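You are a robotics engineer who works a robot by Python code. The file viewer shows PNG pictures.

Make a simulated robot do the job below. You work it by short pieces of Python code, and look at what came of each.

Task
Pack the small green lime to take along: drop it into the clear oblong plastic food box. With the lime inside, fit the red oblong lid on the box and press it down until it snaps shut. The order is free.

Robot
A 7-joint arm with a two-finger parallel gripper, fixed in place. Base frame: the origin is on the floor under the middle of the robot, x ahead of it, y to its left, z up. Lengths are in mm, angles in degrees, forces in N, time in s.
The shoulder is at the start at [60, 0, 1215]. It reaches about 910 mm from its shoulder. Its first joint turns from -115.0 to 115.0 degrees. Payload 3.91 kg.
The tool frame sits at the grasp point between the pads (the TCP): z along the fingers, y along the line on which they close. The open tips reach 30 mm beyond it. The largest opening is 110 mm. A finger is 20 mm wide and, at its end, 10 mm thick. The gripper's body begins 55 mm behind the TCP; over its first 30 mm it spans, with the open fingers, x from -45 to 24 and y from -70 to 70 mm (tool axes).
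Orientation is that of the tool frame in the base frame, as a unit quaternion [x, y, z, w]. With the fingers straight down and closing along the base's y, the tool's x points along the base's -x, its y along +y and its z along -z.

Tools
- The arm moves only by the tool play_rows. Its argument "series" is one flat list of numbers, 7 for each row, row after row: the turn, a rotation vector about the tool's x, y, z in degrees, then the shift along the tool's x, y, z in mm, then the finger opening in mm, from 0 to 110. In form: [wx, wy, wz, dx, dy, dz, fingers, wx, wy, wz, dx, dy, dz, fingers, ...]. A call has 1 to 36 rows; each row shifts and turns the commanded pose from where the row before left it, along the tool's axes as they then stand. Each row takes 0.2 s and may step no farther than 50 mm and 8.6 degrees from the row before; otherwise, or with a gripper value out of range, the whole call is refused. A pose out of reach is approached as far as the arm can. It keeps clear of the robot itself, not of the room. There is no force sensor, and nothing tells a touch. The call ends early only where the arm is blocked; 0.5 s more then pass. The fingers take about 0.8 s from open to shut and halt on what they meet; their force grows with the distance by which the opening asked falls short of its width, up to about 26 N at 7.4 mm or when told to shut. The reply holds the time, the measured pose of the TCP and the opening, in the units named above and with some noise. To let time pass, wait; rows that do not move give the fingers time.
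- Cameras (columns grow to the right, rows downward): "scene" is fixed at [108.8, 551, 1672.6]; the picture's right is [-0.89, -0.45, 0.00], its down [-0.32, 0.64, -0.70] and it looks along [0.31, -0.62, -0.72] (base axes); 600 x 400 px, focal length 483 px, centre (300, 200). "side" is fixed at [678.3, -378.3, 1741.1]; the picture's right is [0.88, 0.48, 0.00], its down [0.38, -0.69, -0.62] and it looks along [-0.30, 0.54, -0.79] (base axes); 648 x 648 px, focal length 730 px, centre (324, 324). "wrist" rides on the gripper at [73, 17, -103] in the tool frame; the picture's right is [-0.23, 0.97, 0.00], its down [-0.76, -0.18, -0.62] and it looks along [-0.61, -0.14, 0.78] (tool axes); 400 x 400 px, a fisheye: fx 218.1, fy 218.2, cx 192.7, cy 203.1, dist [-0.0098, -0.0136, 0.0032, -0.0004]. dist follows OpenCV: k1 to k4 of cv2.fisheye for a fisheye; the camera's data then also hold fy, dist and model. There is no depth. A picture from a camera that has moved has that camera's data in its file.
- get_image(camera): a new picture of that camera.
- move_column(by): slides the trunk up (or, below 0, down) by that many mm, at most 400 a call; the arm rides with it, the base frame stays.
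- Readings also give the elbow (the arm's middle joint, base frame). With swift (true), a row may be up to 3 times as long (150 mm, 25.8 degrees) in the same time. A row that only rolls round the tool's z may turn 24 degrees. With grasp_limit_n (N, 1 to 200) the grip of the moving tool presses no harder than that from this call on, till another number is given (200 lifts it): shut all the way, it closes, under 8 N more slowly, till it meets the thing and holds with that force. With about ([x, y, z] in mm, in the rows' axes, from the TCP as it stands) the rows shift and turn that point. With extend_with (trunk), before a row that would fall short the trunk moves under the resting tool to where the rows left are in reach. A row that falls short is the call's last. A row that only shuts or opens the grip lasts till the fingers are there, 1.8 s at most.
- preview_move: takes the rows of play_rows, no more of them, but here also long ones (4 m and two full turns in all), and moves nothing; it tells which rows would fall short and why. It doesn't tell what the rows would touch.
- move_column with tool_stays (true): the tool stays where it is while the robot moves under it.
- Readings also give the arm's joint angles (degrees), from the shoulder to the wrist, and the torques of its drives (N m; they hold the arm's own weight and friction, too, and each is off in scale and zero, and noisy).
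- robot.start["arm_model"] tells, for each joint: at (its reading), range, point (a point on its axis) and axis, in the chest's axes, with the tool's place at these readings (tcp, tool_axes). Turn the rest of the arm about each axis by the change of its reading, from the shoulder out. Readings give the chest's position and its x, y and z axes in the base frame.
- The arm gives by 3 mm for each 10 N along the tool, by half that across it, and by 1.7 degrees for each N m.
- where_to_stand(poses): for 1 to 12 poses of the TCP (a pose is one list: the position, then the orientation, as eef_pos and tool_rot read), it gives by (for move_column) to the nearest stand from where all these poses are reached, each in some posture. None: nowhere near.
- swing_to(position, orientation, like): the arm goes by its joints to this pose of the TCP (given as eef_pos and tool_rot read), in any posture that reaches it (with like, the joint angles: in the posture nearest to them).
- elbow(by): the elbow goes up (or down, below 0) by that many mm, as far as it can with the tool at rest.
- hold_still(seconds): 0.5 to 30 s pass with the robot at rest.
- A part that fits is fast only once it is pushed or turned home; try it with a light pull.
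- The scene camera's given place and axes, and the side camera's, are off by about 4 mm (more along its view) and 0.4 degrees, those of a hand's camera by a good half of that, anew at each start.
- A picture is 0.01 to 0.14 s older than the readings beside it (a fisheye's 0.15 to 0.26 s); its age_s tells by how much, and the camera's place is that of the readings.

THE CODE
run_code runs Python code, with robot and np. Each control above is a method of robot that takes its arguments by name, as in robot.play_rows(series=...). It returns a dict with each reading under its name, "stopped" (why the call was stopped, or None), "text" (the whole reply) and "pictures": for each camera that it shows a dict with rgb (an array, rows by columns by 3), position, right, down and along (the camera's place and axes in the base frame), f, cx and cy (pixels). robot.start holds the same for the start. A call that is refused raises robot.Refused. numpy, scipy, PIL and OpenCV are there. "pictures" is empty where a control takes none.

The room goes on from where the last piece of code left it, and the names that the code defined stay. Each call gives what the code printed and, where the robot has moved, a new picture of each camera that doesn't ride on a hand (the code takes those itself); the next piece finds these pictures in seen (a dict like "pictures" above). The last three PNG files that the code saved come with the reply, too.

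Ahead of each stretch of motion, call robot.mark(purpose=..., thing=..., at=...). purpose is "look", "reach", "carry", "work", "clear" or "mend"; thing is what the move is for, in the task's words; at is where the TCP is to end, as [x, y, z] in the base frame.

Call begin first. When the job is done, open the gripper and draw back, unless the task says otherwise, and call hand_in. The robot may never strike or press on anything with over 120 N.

Request:
begin()

```text
The code runs in /workdir/runs/start0.
clock: 0.0
eef_pos: [502.3, -206.4, 1192.4]
tool_rot: [0.0, 1.0, 0.0, 0.001]
grip_width: 109.9
joint angles: [29.6, 27.2, 6.5, 97.5, -3.6, 55.5, -21.8]
joint torques: [0.19, -22.87, -0.71, -5.68, -0.02, -0.17, 0.15]
elbow: [243.6, -99.2, 1543.0]
trunk travel left (down, up): [-800.0, 190.0]
chest position: [0.4, -0.0, 1213.6]
chest axes: [[1.0, -0.0004, -0.0002], [0.0004, 1.0, 0.0], [0.0002, 0.0, 1.0]]
at 0 s; pictures: scene, side
```

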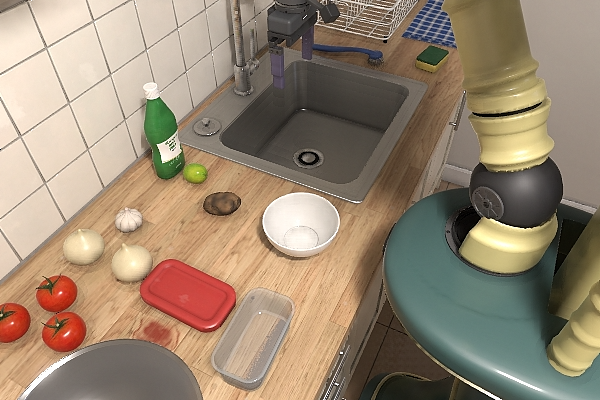

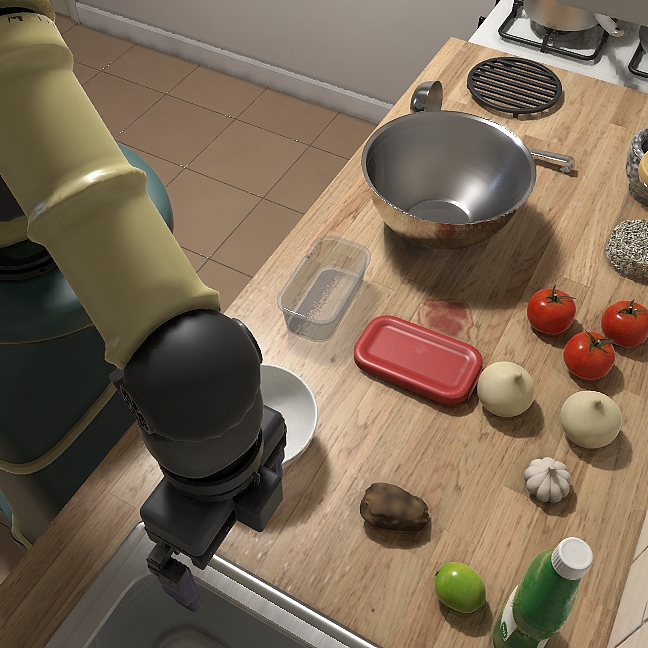

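```python
from PIL import Image
import cv2
print({k:(v if k!='pictures' else list(v.keys())) for k,v in robot.start.items()})
P=robot.start['pictures']
for k,v in P.items():
    print(k,{a:b for a,b in v.items() if a!='rgb'})
def crop(rgb,box,s,name):
    im=Image.fromarray(rgb).crop(box); im=im.resize((im.width*s,im.height*s),Image.LANCZOS); im.save(name)
crop(P['scene']['rgb'],(120,230,320,400),5,'a.png')
crop(P['side']['rgb'],(260,220,520,430),4,'b.png')
w=robot.get_image(camera='wrist')
print(w.keys()); print({a:b for a,b in w['pictures']['wrist'].items() if a!='rgb'})
crop(w['pictures']['wrist']['rgb'],(0,0,400,400),2,'c.png')
```

```text
{'stopped': None, 'text': 'clock: 0.0\neef_pos: [502.3, -206.4, 1192.4]\ntool_rot: [0.0, 1.0, 0.0, 0.001]\ngrip_width: 109.9\njoint angles: [29.6, 27.2, 6.5, 97.5, -3.6, 55.5, -21.8]\njoint torques: [0.19, -22.87, -0.71, -5.68, -0.02, -0.17, 0.15]\nelbow: [243.6, -99.2, 1543.0]\ntrunk travel left (down, up): [-800.0, 190.0]\nchest position: [0.4, -0.0, 1213.6]\nchest axes: [[1.0, -0.0004, -0.0002], [0.0004, 1.0, 0.0], [0.0002, 0.0, 1.0]]', 'clock': 0.0, 'eef_pos': [502.3, -206.4, 1192.4], 'tool_rot': [0.0, 1.0, 0.0, 0.001], 'grip_width': 109.9, 'joint angles': [29.6, 27.2, 6.5, 97.5, -3.6, 55.5, -21.8], 'joint torques': [0.19, -22.87, -0.71, -5.68, -0.02, -0.17, 0.15], 'elbow': [243.6, -99.2, 1543.0], 'trunk travel left (down, up)': [-800.0, 190.0], 'chest position': [0.4, -0.0, 1213.6], 'chest axes': [[1.0, -0.0004, -0.0002], [0.0004, 1.0, 0.0], [0.0002, 0.0, 1.0]], 'pictures': ['scene', 'wrist', 'side'], 'arm_model': {'at': [29.64, 27.22, 6.47, 97.45, -3.57, 55.52, -21.85], 'range': [[-112.0, 112.0], [-18.0, 155.0], [-147.0, 147.0], [2.0, 147.0], [-164.0, 164.0], [-115.0, 115.0], [-172.0, 172.0]], 'point': [[59.8, 0.0, -99.8], [59.8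, 0.0, 0.2], [106.1, -26.4, 103.9], [245.1, -100.6, 328.7], [340.2, -141.2, 303.1], [502.3, -206.2, 183.3], [502.3, -206.2, 113.3]], 'axis': [[0.0002, 0.0, -1.0], [0.4945, 0.8692, 0.0001], [0.3975, -0.2262, 0.8893], [0.4043, 0.9132, 0.0516], [0.7652, -0.3068, -0.5659], [0.3723, 0.9281, 0.0003], [0.0003, 0.0002, -1.0]], 'slides': [False, False, False, False, False, False, False], 'tcp': [502.4, -206.2, -21.7], 'tool_axes': [[-1.0, 0.0002, -0.0003], [0.0002, 1.0, 0.0002], [0.0003, 0.0002, -1.0]]}}
scene {'position': array([ 108.8,  551. , 1672.6]), 'right': array([-0.8942, -0.4476,  0.    ]), 'down': array([-0.3206,  0.6404, -0.698 ]), 'along': array([ 0.3124, -0.6241, -0.7161]), 'f': 483.0, 'cx': 300.0, 'cy': 200.0, 'age_s': 0.072}
wrist {'position': array([ 430.2, -189.2, 1294.6]), 'right': array([2.268e-01, 9.739e-01, 7.000e-04]), 'down': array([ 0.7609, -0.1777,  0.624 ]), 'along': array([ 0.6078, -0.1411, -0.7814]), 'f': 218.1, 'cx': 192.7, 'cy': 203.1, 'fy': 218.2, 'dist': array([-0.0098, -0.0136,  0.0032, -0.0004]), 'model': 'fisheye', 'age_s': 0.205}
side {'position': array([ 678.3, -378.3, 1741.1]), 'right': array([0.8763, 0.4817, 0.    ]), 'down': array([ 0.3794, -0.6902, -0.6162]), 'along': array([-0.2968,  0.54  , -0.7876]), 'f': 730.3, 'cx': 324.0, 'cy': 324.0, 'age_s': 0.086}
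dict_keys(['stopped', 'text', 'taken', 'pictures'])
{'position': array([ 430.2, -189.2, 1294.6]), 'right': array([2.268e-01, 9.739e-01, 7.000e-04]), 'down': array([ 0.7609, -0.1777,  0.624 ]), 'along': array([ 0.6078, -0.1411, -0.7814]), 'f': 218.1, 'cx': 192.7, 'cy': 203.1, 'fy': 218.2, 'dist': array([-0.0098, -0.0136,  0.0032, -0.0004]), 'model': 'fisheye', 'age_s': 0.205}
at 0 s; pictures: a.png, b.png, c.png
```

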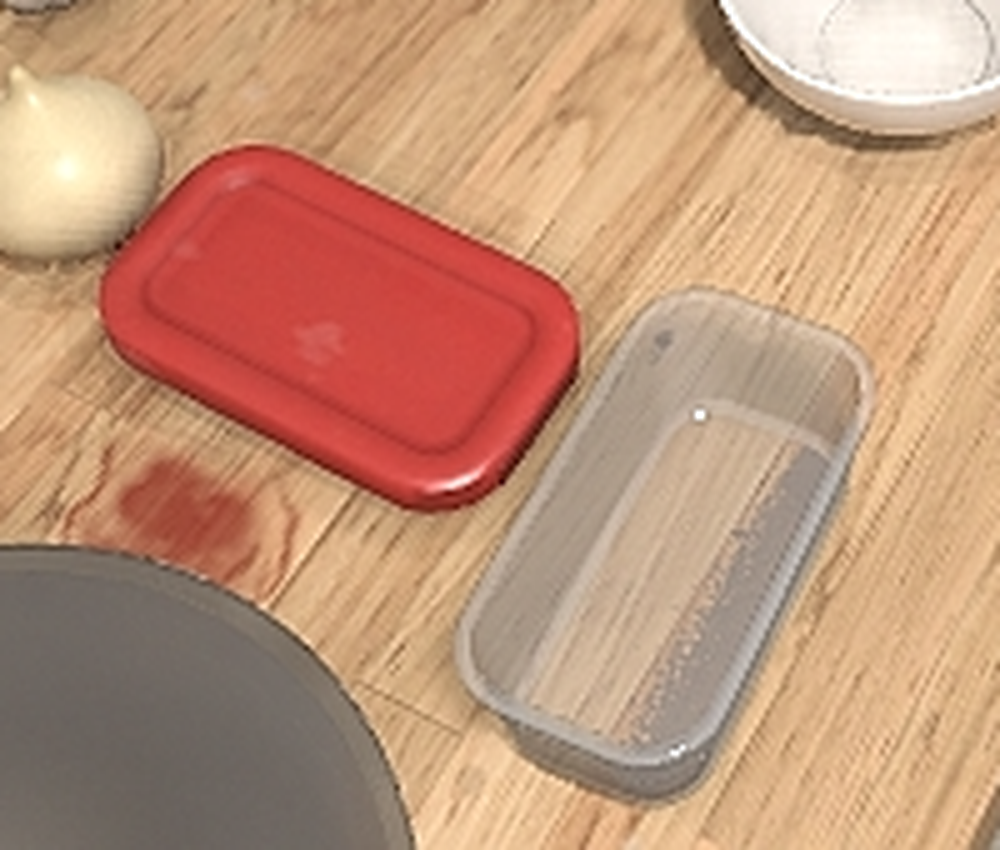

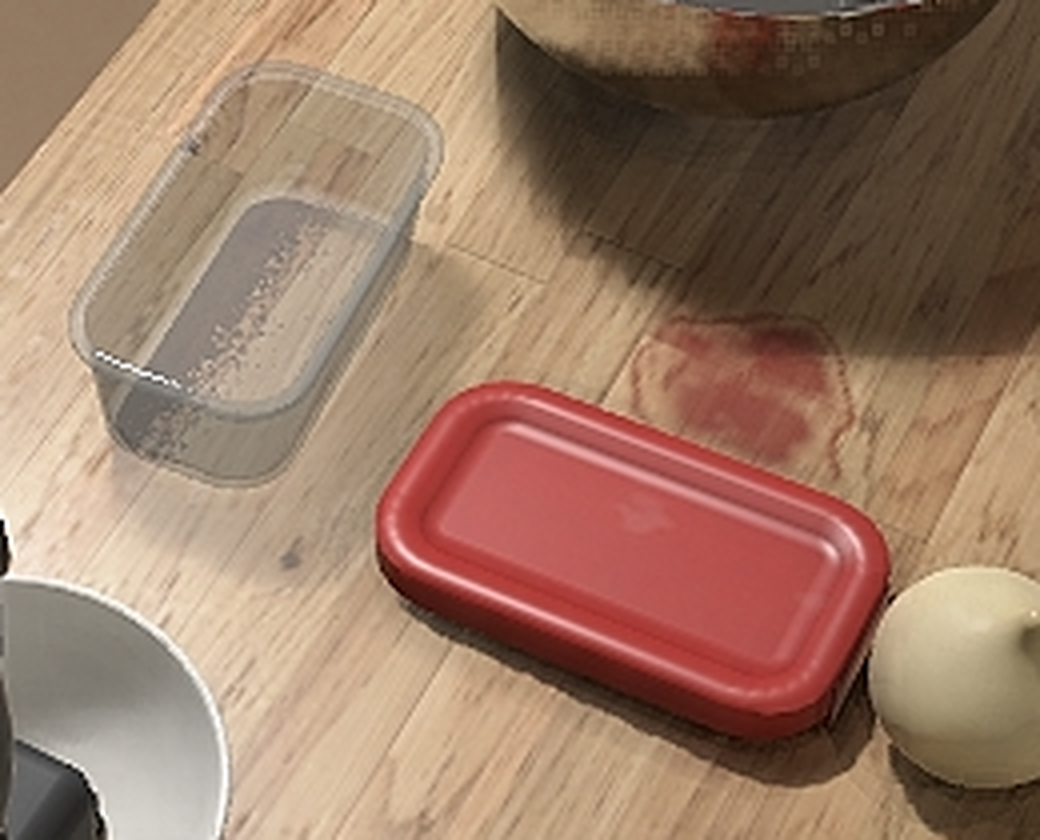

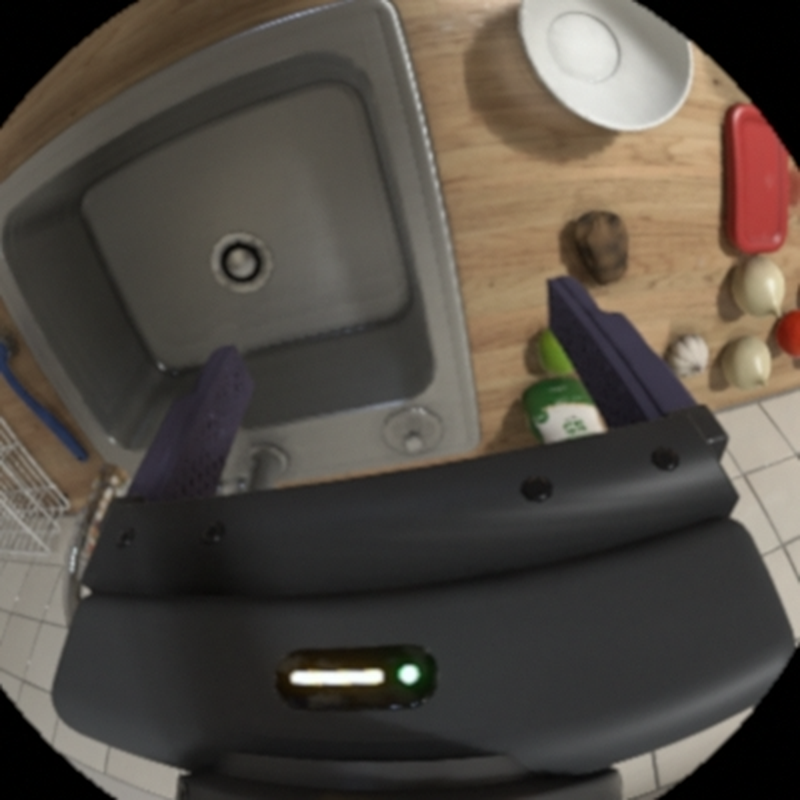

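```python
from scipy.spatial.transform import Rotation as R
from scipy.optimize import least_squares
def ray(c,u,v):
    if c.get('model')=='fisheye':
        K=np.array([[c['f'],0,c['cx']],[0,c['fy'],c['cy']],[0,0,1]])
        xd=(u-c['cx'])/c['f']; yd=(v-c['cy'])/c['fy']; td=np.hypot(xd,yd); t=td
        k=c['dist']
        for _ in range(20):
            t=td/(1+k[0]*t**2+k[1]*t**4+k[2]*t**6+k[3]*t**8)
        d=np.array([np.sin(t)*xd/td,np.sin(t)*yd/td,np.cos(t)])
    else:
        d=np.array([(u-c['cx'])/c['f'],(v-c['cy'])/c['f'],1])
    D=d[0]*c['right']+d[1]*c['down']+d[2]*c['along']
    return np.array(c['position'],float),D/np.linalg.norm(D)
def proj(c,p):
    p=np.atleast_2d(p)-c['position']
    x,y,z=p@c['right'],p@c['down'],p@c['along']
    if c.get('model')=='fisheye':
        r=np.hypot(x,y); t=np.arctan2(r,z); k=c['dist']
        td=t*(1+k[0]*t**2+k[1]*t**4+k[2]*t**6+k[3]*t**8)
        return np.c_[c['cx']+c['f']*td*x/r,c['cy']+c['fy']*td*y/r]
    return np.c_[c['cx']+c['f']*x/z,c['cy']+c['f']*y/z]
def tri(*obs):
    A=np.zeros((3,3));b=np.zeros(3);rs=[]
    for c,u,v in obs:
        o,d=ray(c,u,v);M=np.eye(3)-np.outer(d,d);A+=M;b+=M@o;rs.append((M,o))
    p=np.linalg.solve(A,b)
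    return p.round(1),[round(float(np.linalg.norm(M@(p-o))),1) for M,o in rs]
def onz(c,u,v,z):
    o,d=ray(c,u,v);return o+d*(z-o[2])/d[2]
def avg(cam,n=8):
    ps=[robot.get_image(camera=cam)['pictures'][cam] for _ in range(n)]
    c=dict(ps[-1]); c['rgb']=np.mean([p['rgb'].astype(float) for p in ps],0).round().astype(np.uint8); return c
S0=avg('scene');D0=avg('side');W0=avg('wrist')
print('lime',tri((S0,195,173),(D0,460,587)))
print('cap',tri((S0,151,87),(D0,574,553)))
print('lid mark',tri((S0,183.7,298.6),(D0,421,349)))
print('stain',tri((S0,156,331),(D0,449,318)))
print('potato',tri((S0,222,203),(D0,394,506)))
print('onion',tri((S0,132,264),(D0,506,389)))
crop(S0['rgb'],(130,70,270,230),6,'a.png')
crop(D0['rgb'],(400,500,620,648),5,'b.png')
crop(D0['rgb'],(340,290,540,430),6,'c.png')
```

```text
lime (array([683.3, -69.3, 927.4]), [3.1, 3.1])
cap (array([ 756.3,  -72.7, 1130.6]), [2.3, 2.3])
lid mark (array([510.8, 212.2, 921. ]), [2.9, 2.9])
stain (array([520.3, 285.4, 914.6]), [0.5, 0.5])
potato (array([577.9, -18. , 925.8]), [2.5, 2.5])
onion (array([637.7, 198.7, 932.2]), [3.0, 3.0])
at 0 s; pictures: a.png, b.png, c.png
```

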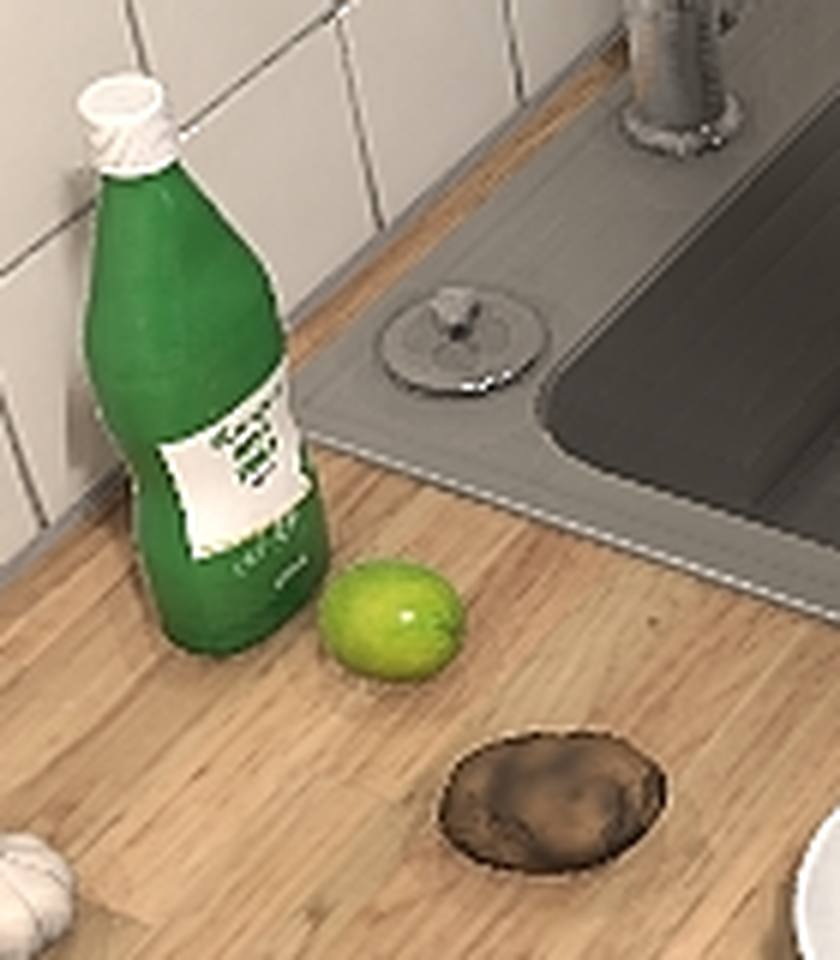

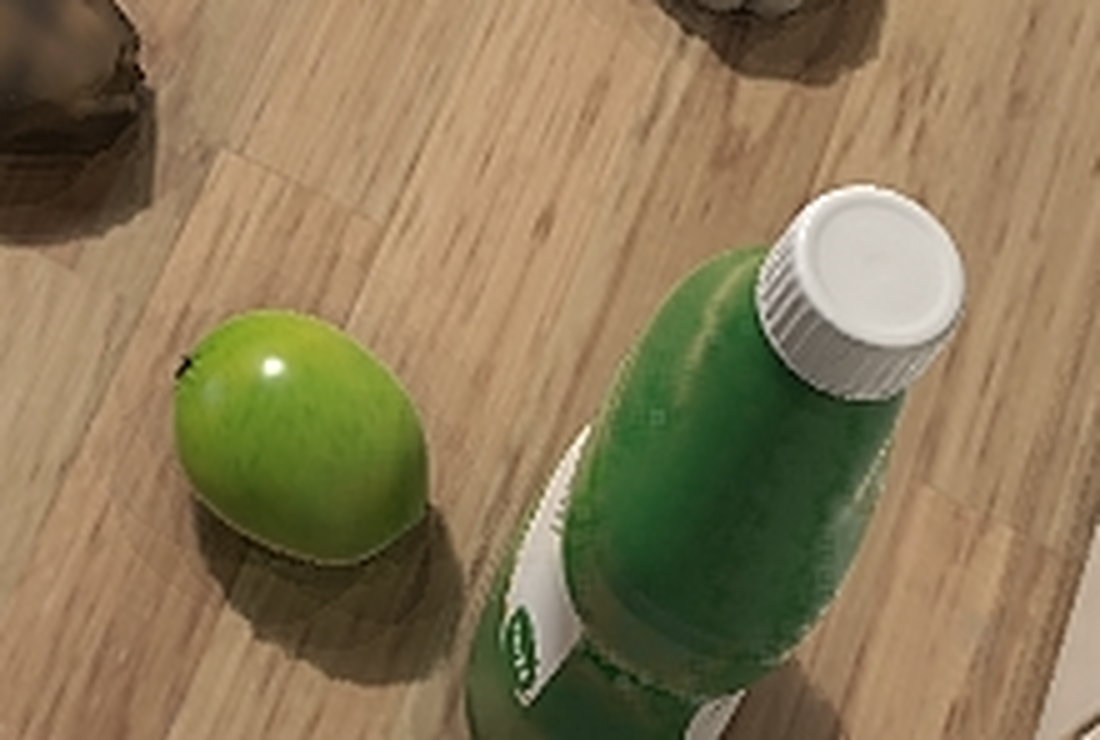

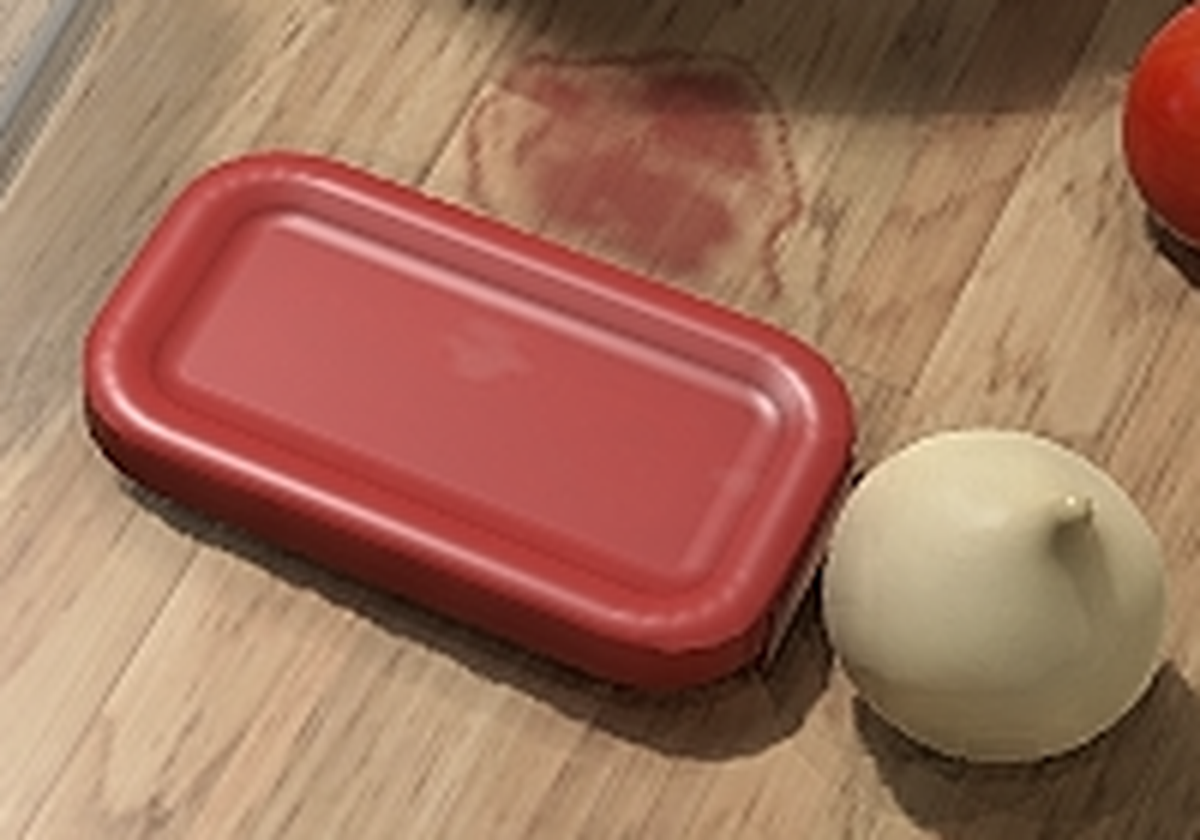

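```python
def ortho(c,z,xr,yr,s=2):
    # picture: up=+x, left=+y
    xs=np.arange(xr[1],xr[0],-1/s);ys=np.arange(yr[1],yr[0],-1/s)
    X,Y=np.meshgrid(xs,ys,indexing='ij')
    uv=proj(c,np.c_[X.ravel(),Y.ravel(),np.full(X.size,z)]).astype(np.float32)-0.5
    return cv2.remap(c['rgb'],uv[:,0].reshape(X.shape),uv[:,1].reshape(X.shape),cv2.INTER_CUBIC)
def grid(im,xr,yr,s=2,step=50):
    im=im.copy()
    for x in range(int(np.ceil(xr[0]/step)*step),int(xr[1]),step):
        r=int((xr[1]-x)*s); im[r,::4]=(0,255,255); cv2.putText(im,str(x),(2,r-2),0,0.4,(0,0,255),1)
    for y in range(int(np.ceil(yr[0]/step)*step),int(yr[1]),step):
        q=int((yr[1]-y)*s)
        if q<im.shape[1]: im[::4,q]=(0,255,255); cv2.putText(im,str(y),(q+2,12),0,0.4,(0,0,255),1)
    return im
xr=(270,820);yr=(-150,360)
for n,c in (('a',S0),('b',D0),('c',W0)):
    Image.fromarray(grid(ortho(c,905,xr,yr),xr,yr)).save(n+'.png')
```

```text
at 0 s; pictures: a.png, b.png, c.png
```

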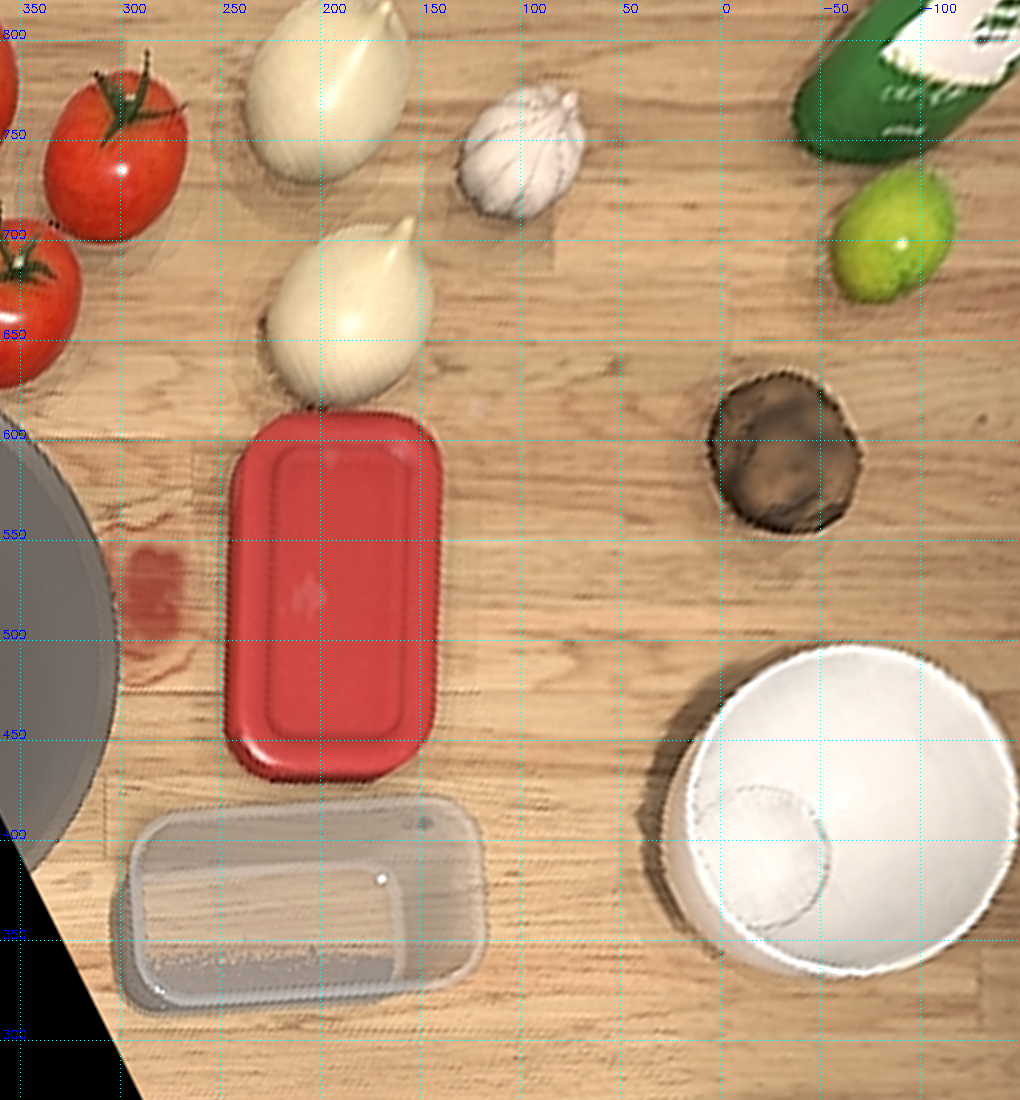

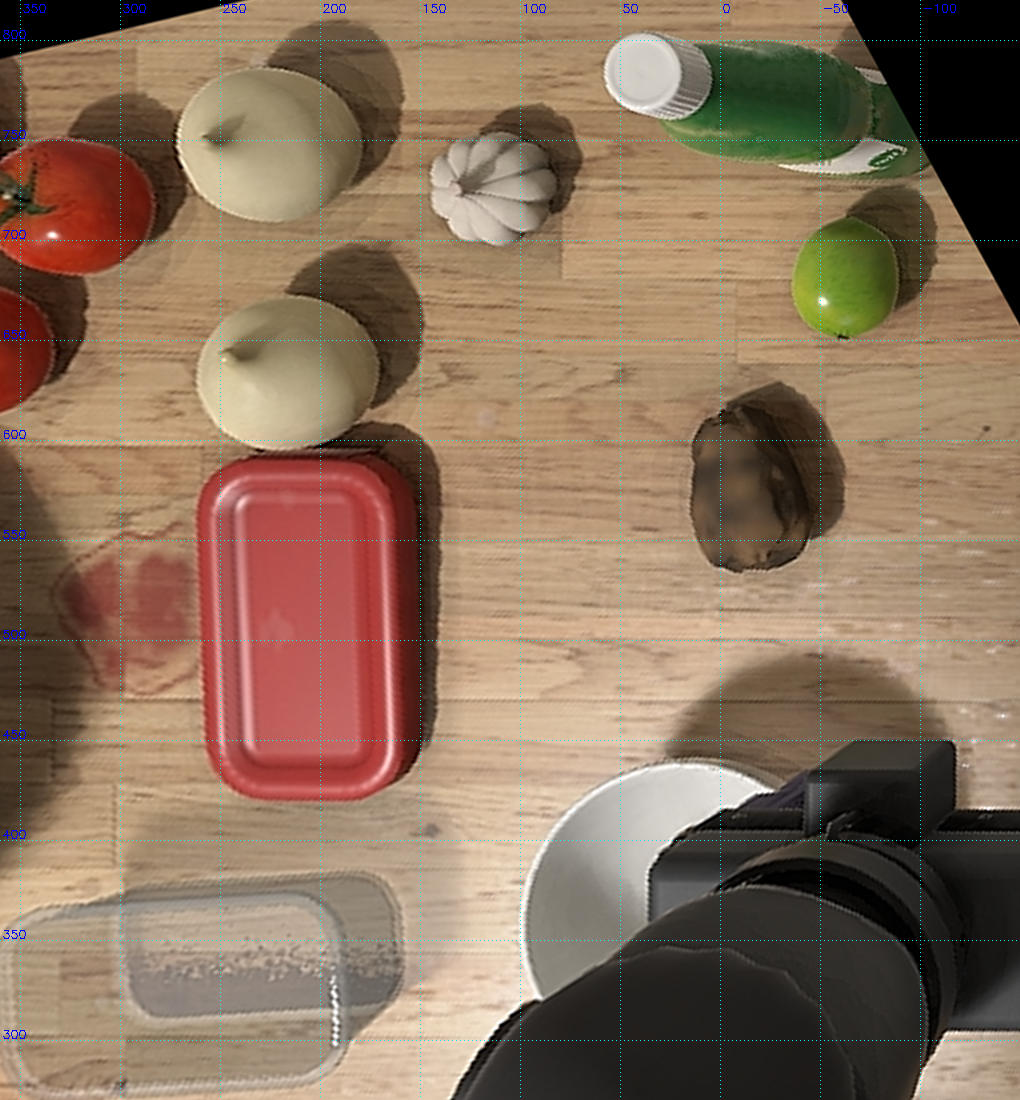

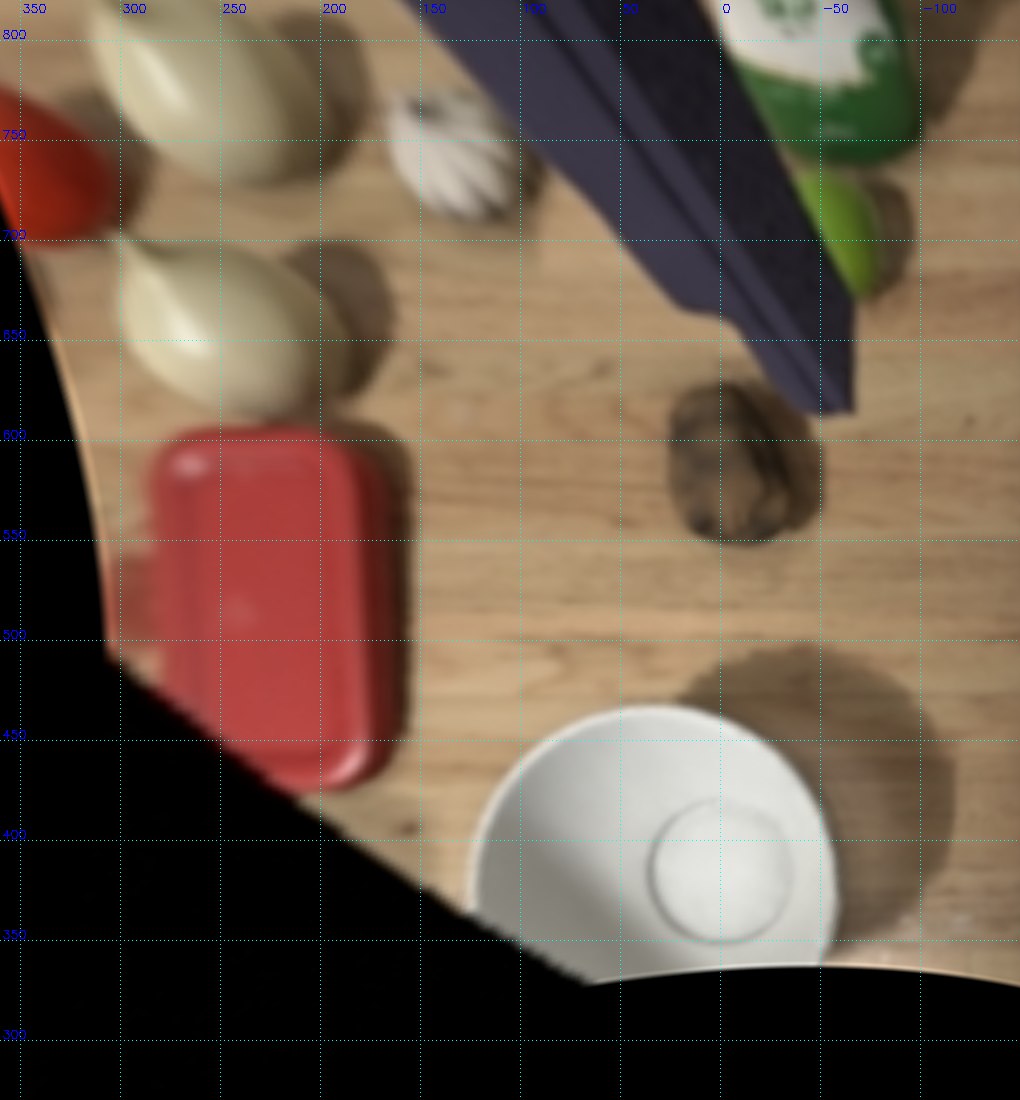

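```python
from scipy.interpolate import CubicSpline, PchipInterpolator
from scipy.spatial.transform import Slerp
R0=R.from_quat([0,1,0,0])
def ori(yaw=0,tilt=0):
    # tilt>0: fingers point forward (+x after yaw)
    return R.from_euler('z',yaw,degrees=True)*R.from_euler('y',-tilt,degrees=True)*R0
cmd=dict(p=np.array(robot.start['eef_pos'],float),r=R.from_quat(robot.start['tool_rot']),g=110.)
def rows_from(poses,start=None):
    s=start or cmd; p,r=s['p'],s['r']; out=[]
    for q,rr,g in poses:
        out+=list((r.inv()*rr).as_rotvec(degrees=True))+list(r.inv().apply(q-p))+[float(g)]
        p,r=q,rr
    return [float(x) for x in out]
def path(wps,vmax=40,wmax=7,n=None,start=None,ease=True):
    # wps: list of (pos,rot,grip); smooth curve through them, eased in and out
    s=start or cmd
    Ps=np.array([s['p']]+[np.array(w[0],float) for w in wps]); Rs=R.concatenate([s['r']]+[w[1] for w in wps]); Gs=[s['g']]+[w[2] for w in wps]
    seg=[max(np.linalg.norm(Ps[i+1]-Ps[i])/vmax,np.degrees((Rs[i].inv()*Rs[i+1]).magnitude())/wmax,1e-3) for i in range(len(wps))]
    T=np.r_[0,np.cumsum(seg)]
    f=PchipInterpolator(T,Ps); sl=Slerp(T,Rs)
    N=n or max(2,int(np.ceil(T[-1]))+(2 if ease else 0))
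    while True:
        w=np.ones(N)
        if ease and N>=4: w[0]=w[-1]=0.35; w[1]=w[-2]=0.75
        t=np.clip(np.cumsum(w)/w.sum()*T[-1],0,T[-1])
        poses=[(f(x),sl(x),float(np.interp(x,T,Gs))) for x in t]
        a=np.array(rows_from(poses,s)).reshape(-1,7)
        if np.linalg.norm(a[:,3:6],axis=1).max()<49 and np.linalg.norm(a[:,:3],axis=1).max()<8.4: return poses
        N+=1
log=[]
def play(poses,**kw):
    global last
    last=robot.play_rows(series=rows_from(poses),**kw)
    cmd.update(p=np.array(poses[-1][0]),r=poses[-1][1],g=poses[-1][2])
    m=R.from_quat(last['tool_rot'])
    print('stopped',last['stopped'],'pos',last['eef_pos'],'err',(np.array(last['eef_pos'])-cmd['p']).round(1),'rot err',(m*cmd['r'].inv()).as_rotvec(degrees=True).round(2),'grip',last['grip_width'],'t',last['clock'])
    print(' joints',last['joint angles'],'torq',last['joint torques'],'elbow',last['elbow'],'chest',last['chest position'])
    log.append(last); return last
Rl=ori(0,15); zl=Rl.apply([0,0,1]); print(zl)
lime=np.array([685,-65,931.])
G=lime-14*zl; pre=G-95*zl
p1=path([(pre,Rl,80)])
s1=dict(p=pre,r=Rl,g=80)
p2=path([(G,Rl,80)],vmax=25,start=s1)
print(len(p1),len(p2))
print(robot.preview_move(series=rows_from(p1+p2))['text'])
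big=[(G,Rl,80),(np.array([600,0,1080.]),ori(0,8),50),(np.array([350,228,1080.]),ori(0,0),50),(np.array([350,228,950.]),ori(0,0),50),(np.array([350,228,1050.]),ori(0,0),50),(np.array([510,205,940.]),ori(0,0),50),(np.array([430,215,1050.]),ori(45,0),50),(np.array([350,228,990.]),ori(93,0),50)]
print(robot.preview_move(series=rows_from(big))['text'])
# bottle outline check
for nm,c in (('a',S0),('b',D0)):
    im=cv2.resize(c['rgb'],None,fx=2,fy=2,interpolation=cv2.INTER_CUBIC)
    for pt in ([502.3,-206.4+55,1162.4],[502.3,-206.4-55,1162.4],[502.3,-206.4+65,1162.4],[502.3,-206.4-65,1162.4],lime):
        u=proj(c,pt)[0]*2; cv2.circle(im,(int(u[0]),int(u[1])),2,(255,0,255),-1)
    Image.fromarray(im).save(nm+'.png')
```

```text
[ 0.25881905  0.         -0.96592583]
9 6
every row is in reach
every row is in reach
at 0 s; pictures: scene, side, a.png, b.png
```

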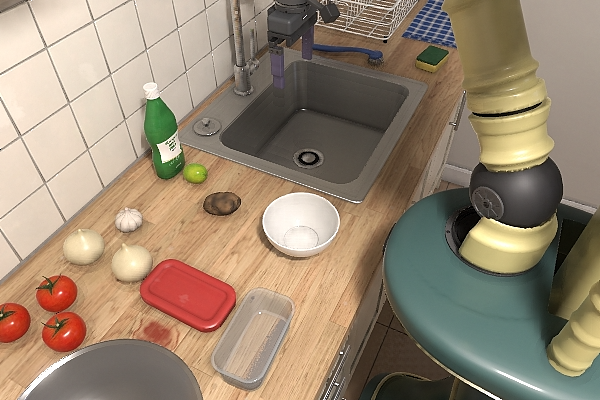

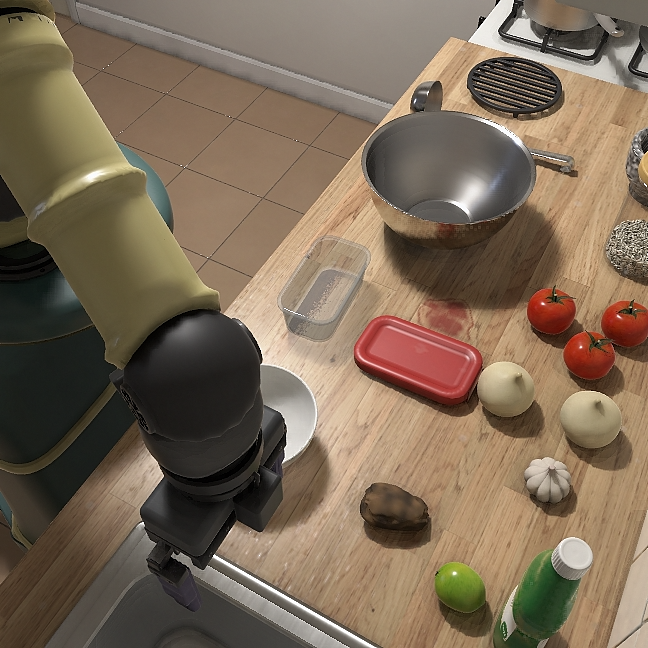

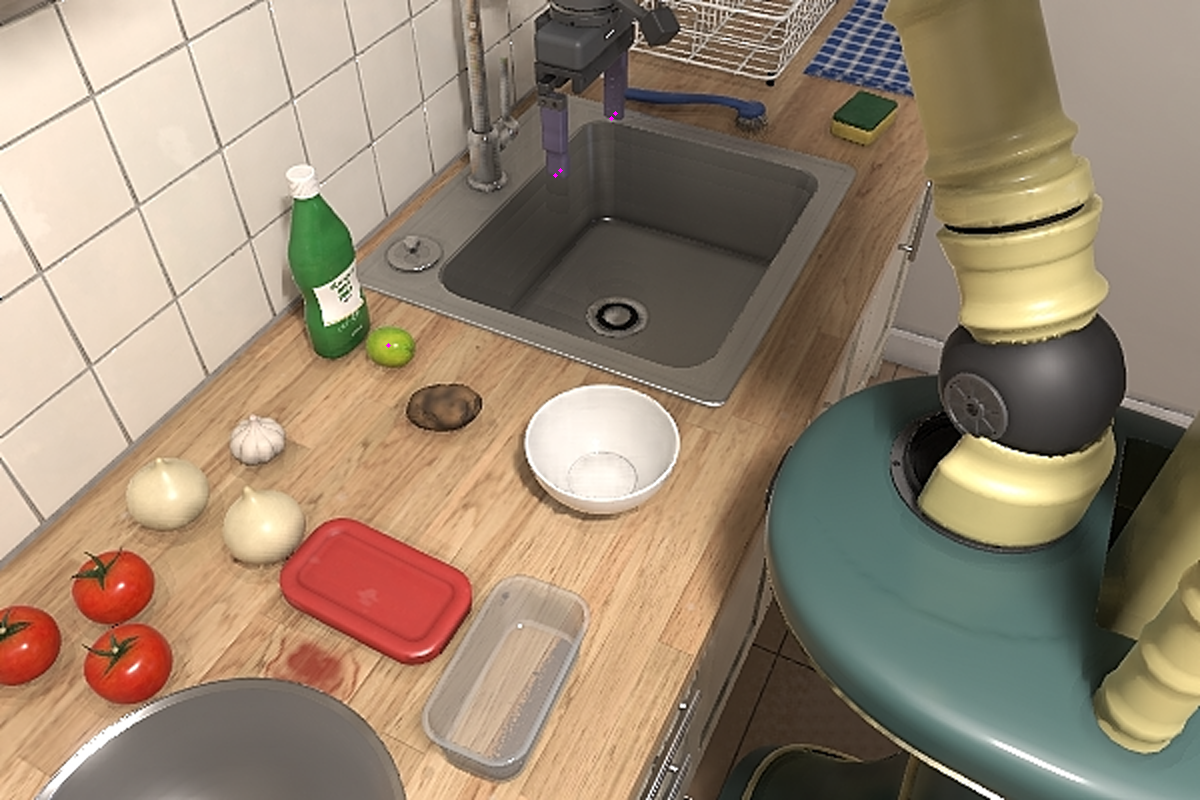

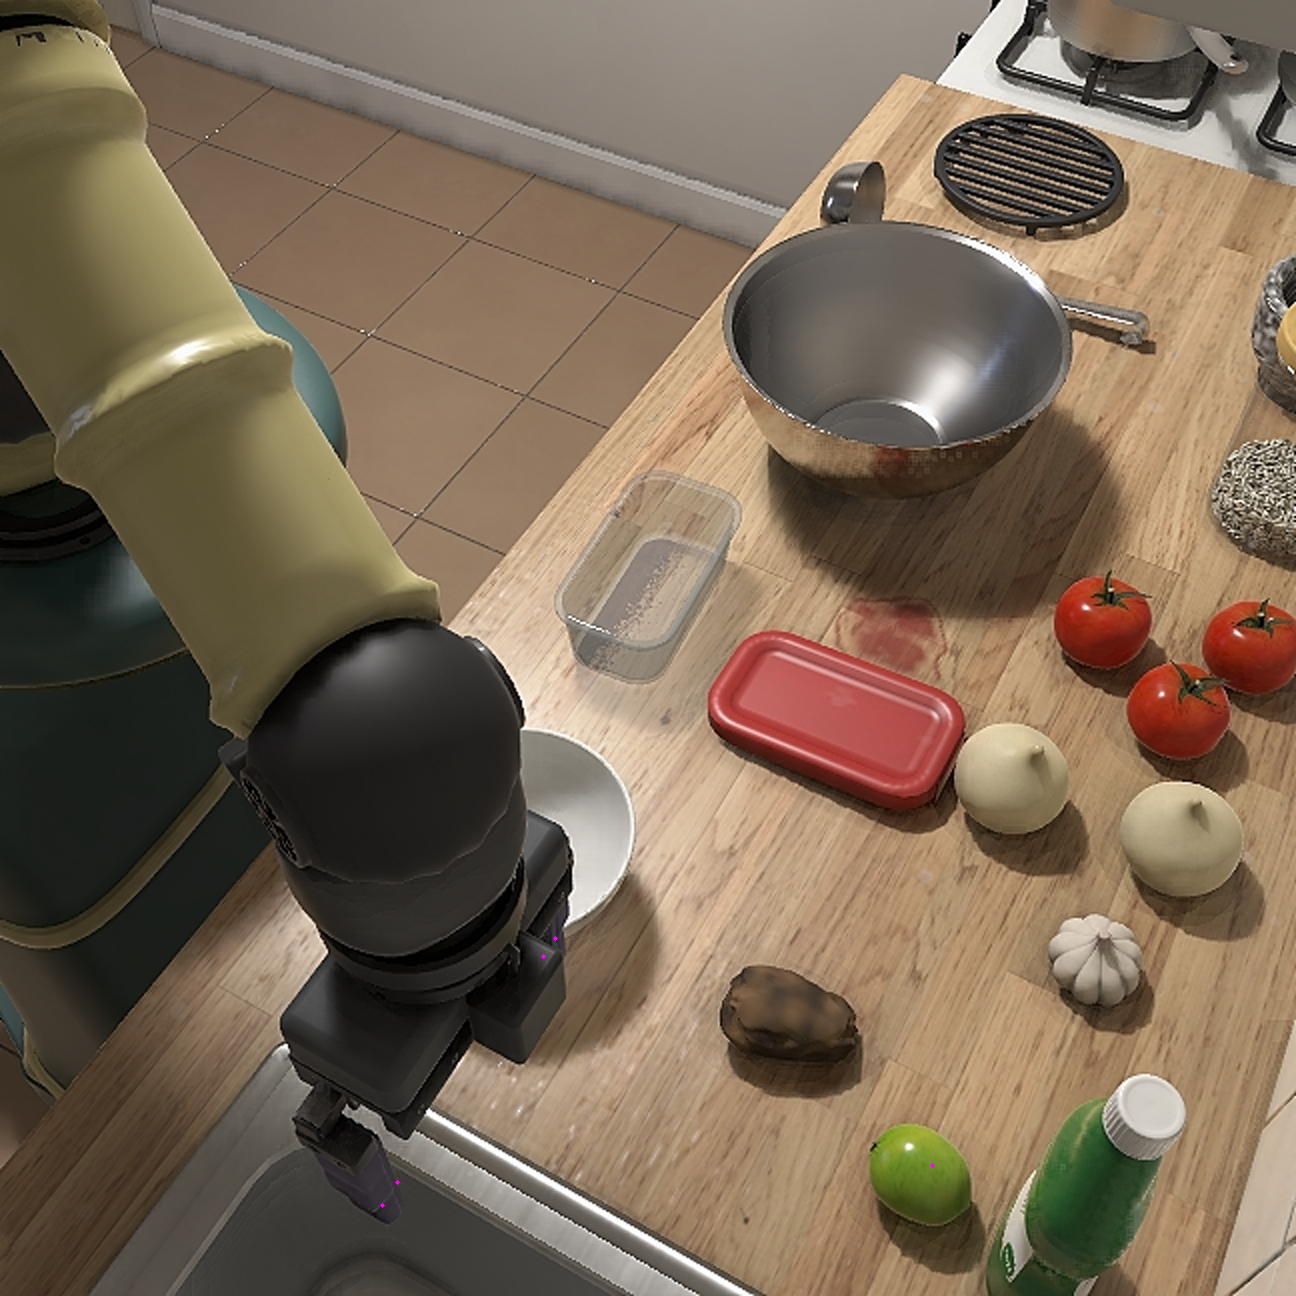

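```python
for z in (1270,1290,1310): print(z,onz(D0,261,530,z).round(),onz(D0,282,495,z).round())
Rl=ori(0,20); zl=Rl.apply([0,0,1])
lime=np.array([684,-66,931.])
G=lime-14*zl; pre=G-85*zl
print(G,pre)
robot.mark(purpose='reach',thing='small green lime',at=[float(x) for x in G])
play(path([(pre+np.array([-40,-20,55]),ori(0,17),86),(pre,Rl,80)]))
W1=avg('wrist');S1=avg('scene');D1=avg('side')
crop(W1['rgb'],(0,0,400,400),3,'c.png')
```

```text
1270 [ 548. -229. 1270.] [ 548. -201. 1270.]
1290 [ 554. -236. 1290.] [ 553. -209. 1290.]
1310 [ 559. -242. 1310.] [ 559. -216. 1310.]
[679.21171799 -66.         944.15569669] [ 650.14000581  -66.         1024.02956946]
stopped None pos [650.7, -65.7, 1024.5] err [0.6 0.3 0.5] rot err [-0.21 -0.04 -0.15] grip 79.4 t 2.2
 joints [10.3, 47.8, 4.6, 96.8, -3.2, 15.6, -4.7] torq [0.5, -29.46, -0.33, -4.44, -0.04, -0.63, 0.16] elbow [368.3, -52.0, 1448.0] chest [0.4, 0.1, 1213.6]
at 2 s; pictures: scene, side, c.png
```

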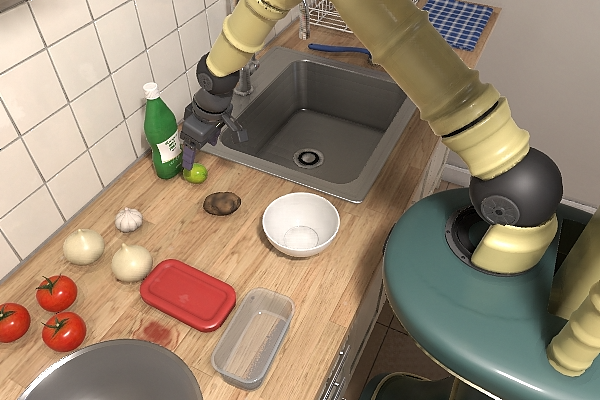

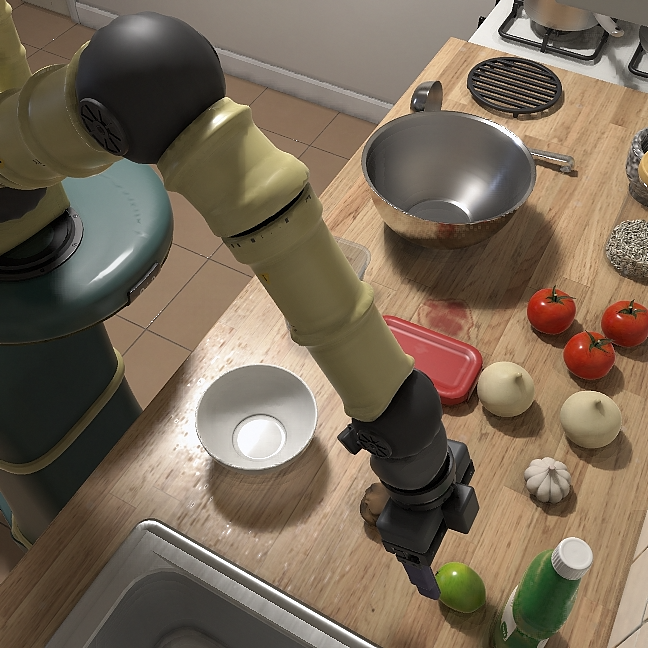

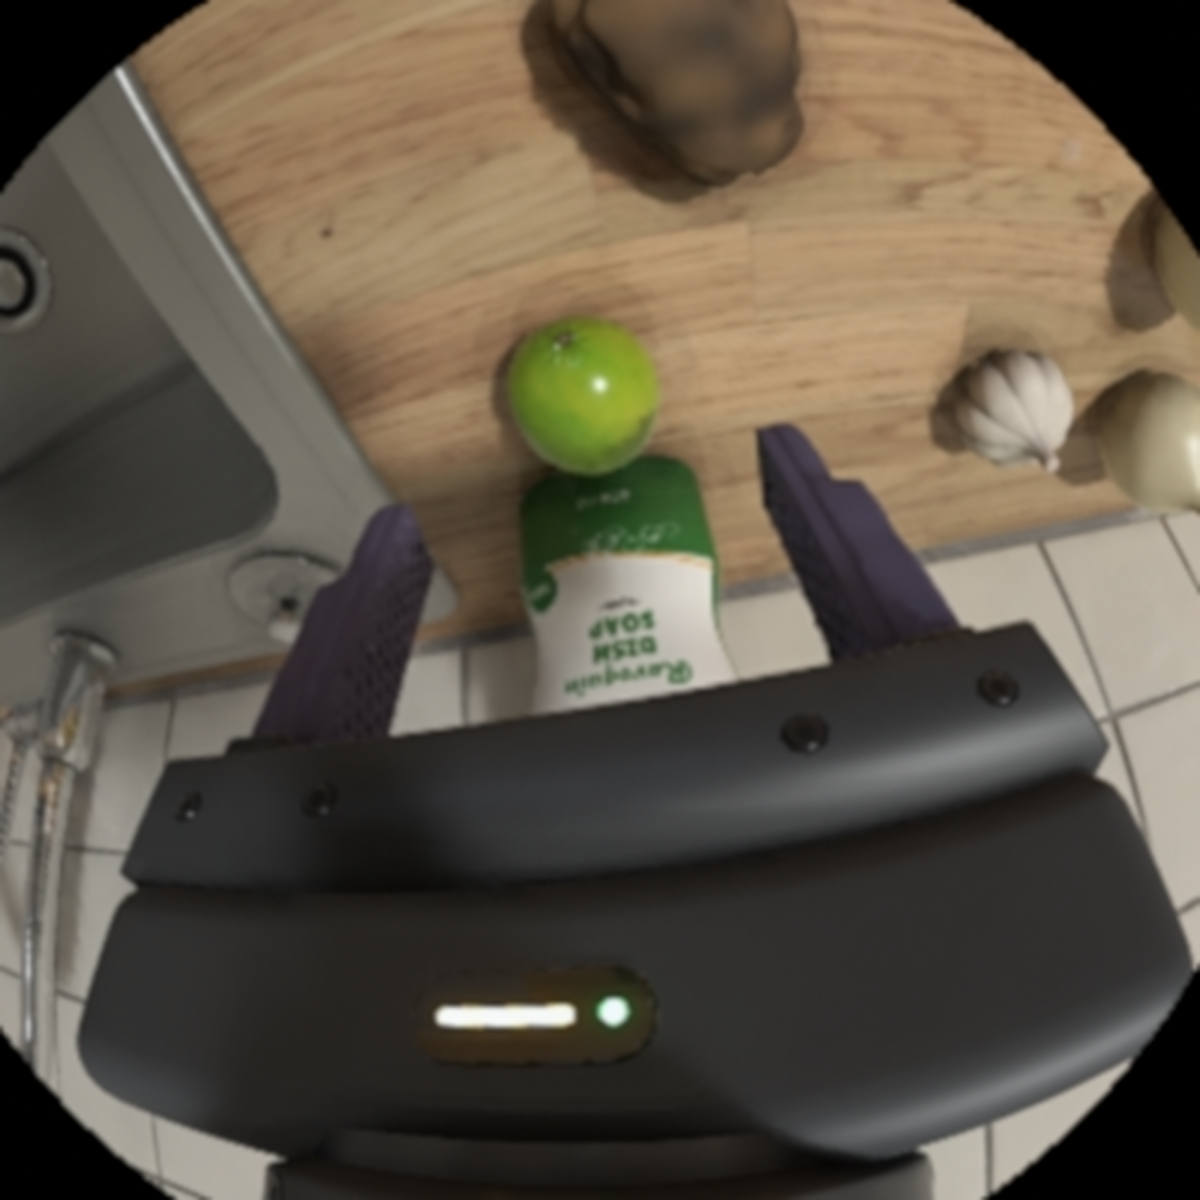

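```python
xr=(540,800);yr=(-170,160)
ims=[grid(ortho(c,908,xr,yr,2),xr,yr,2) for c in (S0,D0,W1,W0)]
Image.fromarray(np.vstack([np.hstack(ims[:2]),np.hstack(ims[2:])])).save('a.png')
print(tri((S0,195.4,173.4),(D0,460.3,587.5),(W1,584/3,394/3)))
print(tri((S0,195.4,173.4),(W1,584/3,394/3)),tri((D0,460.3,587.5),(W1,584/3,394/3)))
print('dot',tri((W0,481/2,246/2),(W1,327/3,233/3)))
im=cv2.resize(W1['rgb'],None,fx=3,fy=3,interpolation=cv2.INTER_CUBIC)
Rm=R.from_quat(last['tool_rot']);pm=np.array(last['eef_pos'])
for sy in (-1,1):
  for x in (-7,7):
    for y in (39.7,49.7):
        u=proj(W1,pm+Rm.apply([x,sy*y,30]))[0]*3; cv2.circle(im,(int(u[0]),int(u[1])),2,(255,255,0),-1)
Image.fromarray(im[300:800,200:1000]).save('b.png')
```

```text
(array([683.1, -67.4, 926.3]), [1.9, 3.9, 3.2])
(array([680.6, -63.8, 931.2]), [0.9, 0.9]) (array([682.8, -67. , 924.1]), [3.4, 3.4])
dot (array([ 592.6, -127.6,  894.3]), [19.8, 19.8])
at 2 s; pictures: a.png, b.png
```

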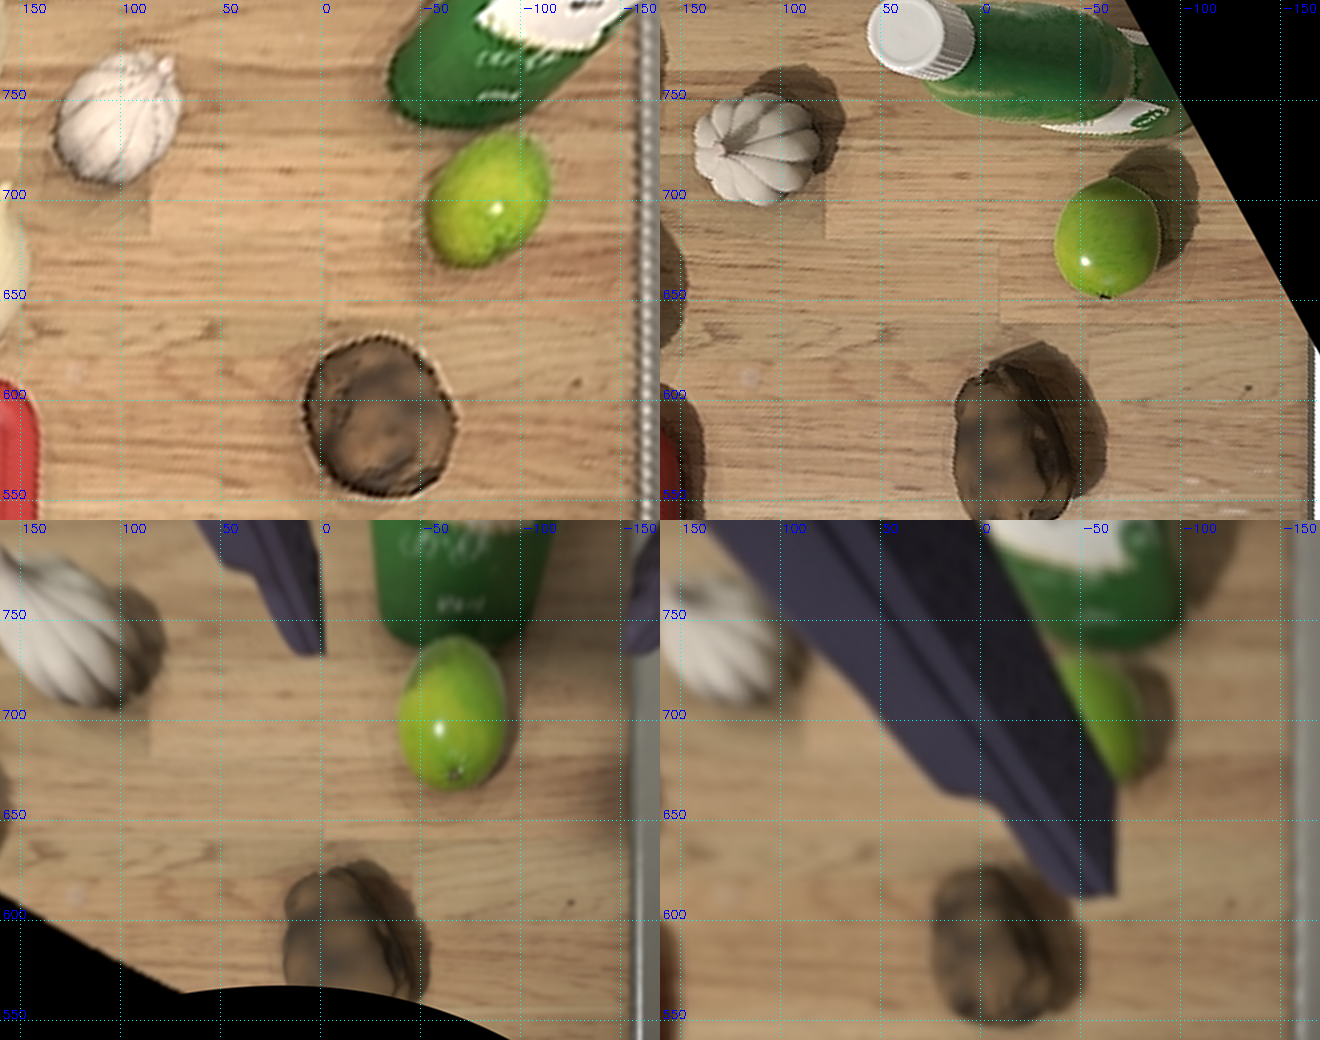

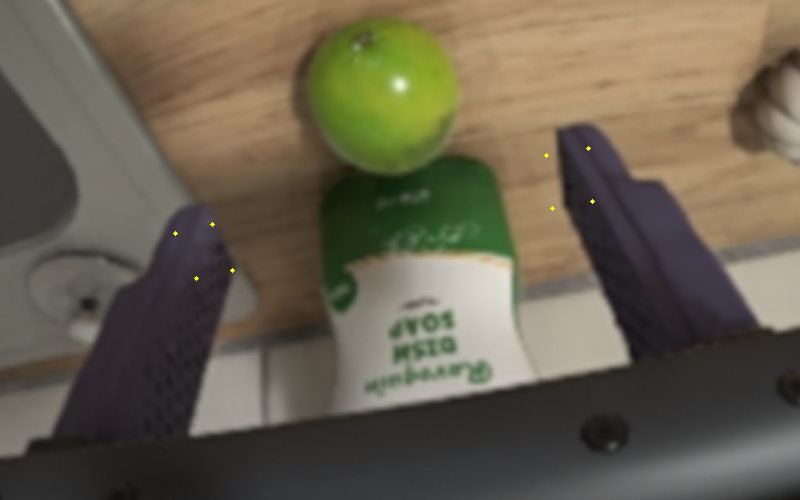

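```python
lime=np.array([681.5,-64.5,930.])
G=lime-16*zl
robot.mark(purpose='reach',thing='small green lime',at=[float(x) for x in G])
ps=path([(G,Rl,70)],vmax=28)
play(ps+[(G,Rl,0)],grasp_limit_n=15)
W2=avg('wrist',4)
crop(W2['rgb'],(0,0,400,400),2,'c.png')
```

```text
stopped None pos [676.8, -63.4, 944.9] err [ 0.8  1.1 -0.1] rot err [ 0.02 -0.04 -0.11] grip 44.8 t 5.3
 joints [9.1, 59.2, 3.9, 88.6, -3.2, 12.4, -4.4] torq [1.17, -31.66, -0.42, -4.02, -0.06, -0.64, 0.12] elbow [408.6, -52.7, 1381.4] chest [-1.2, 1.1, 1215.5]
at 5 s; pictures: scene, side, c.png
```

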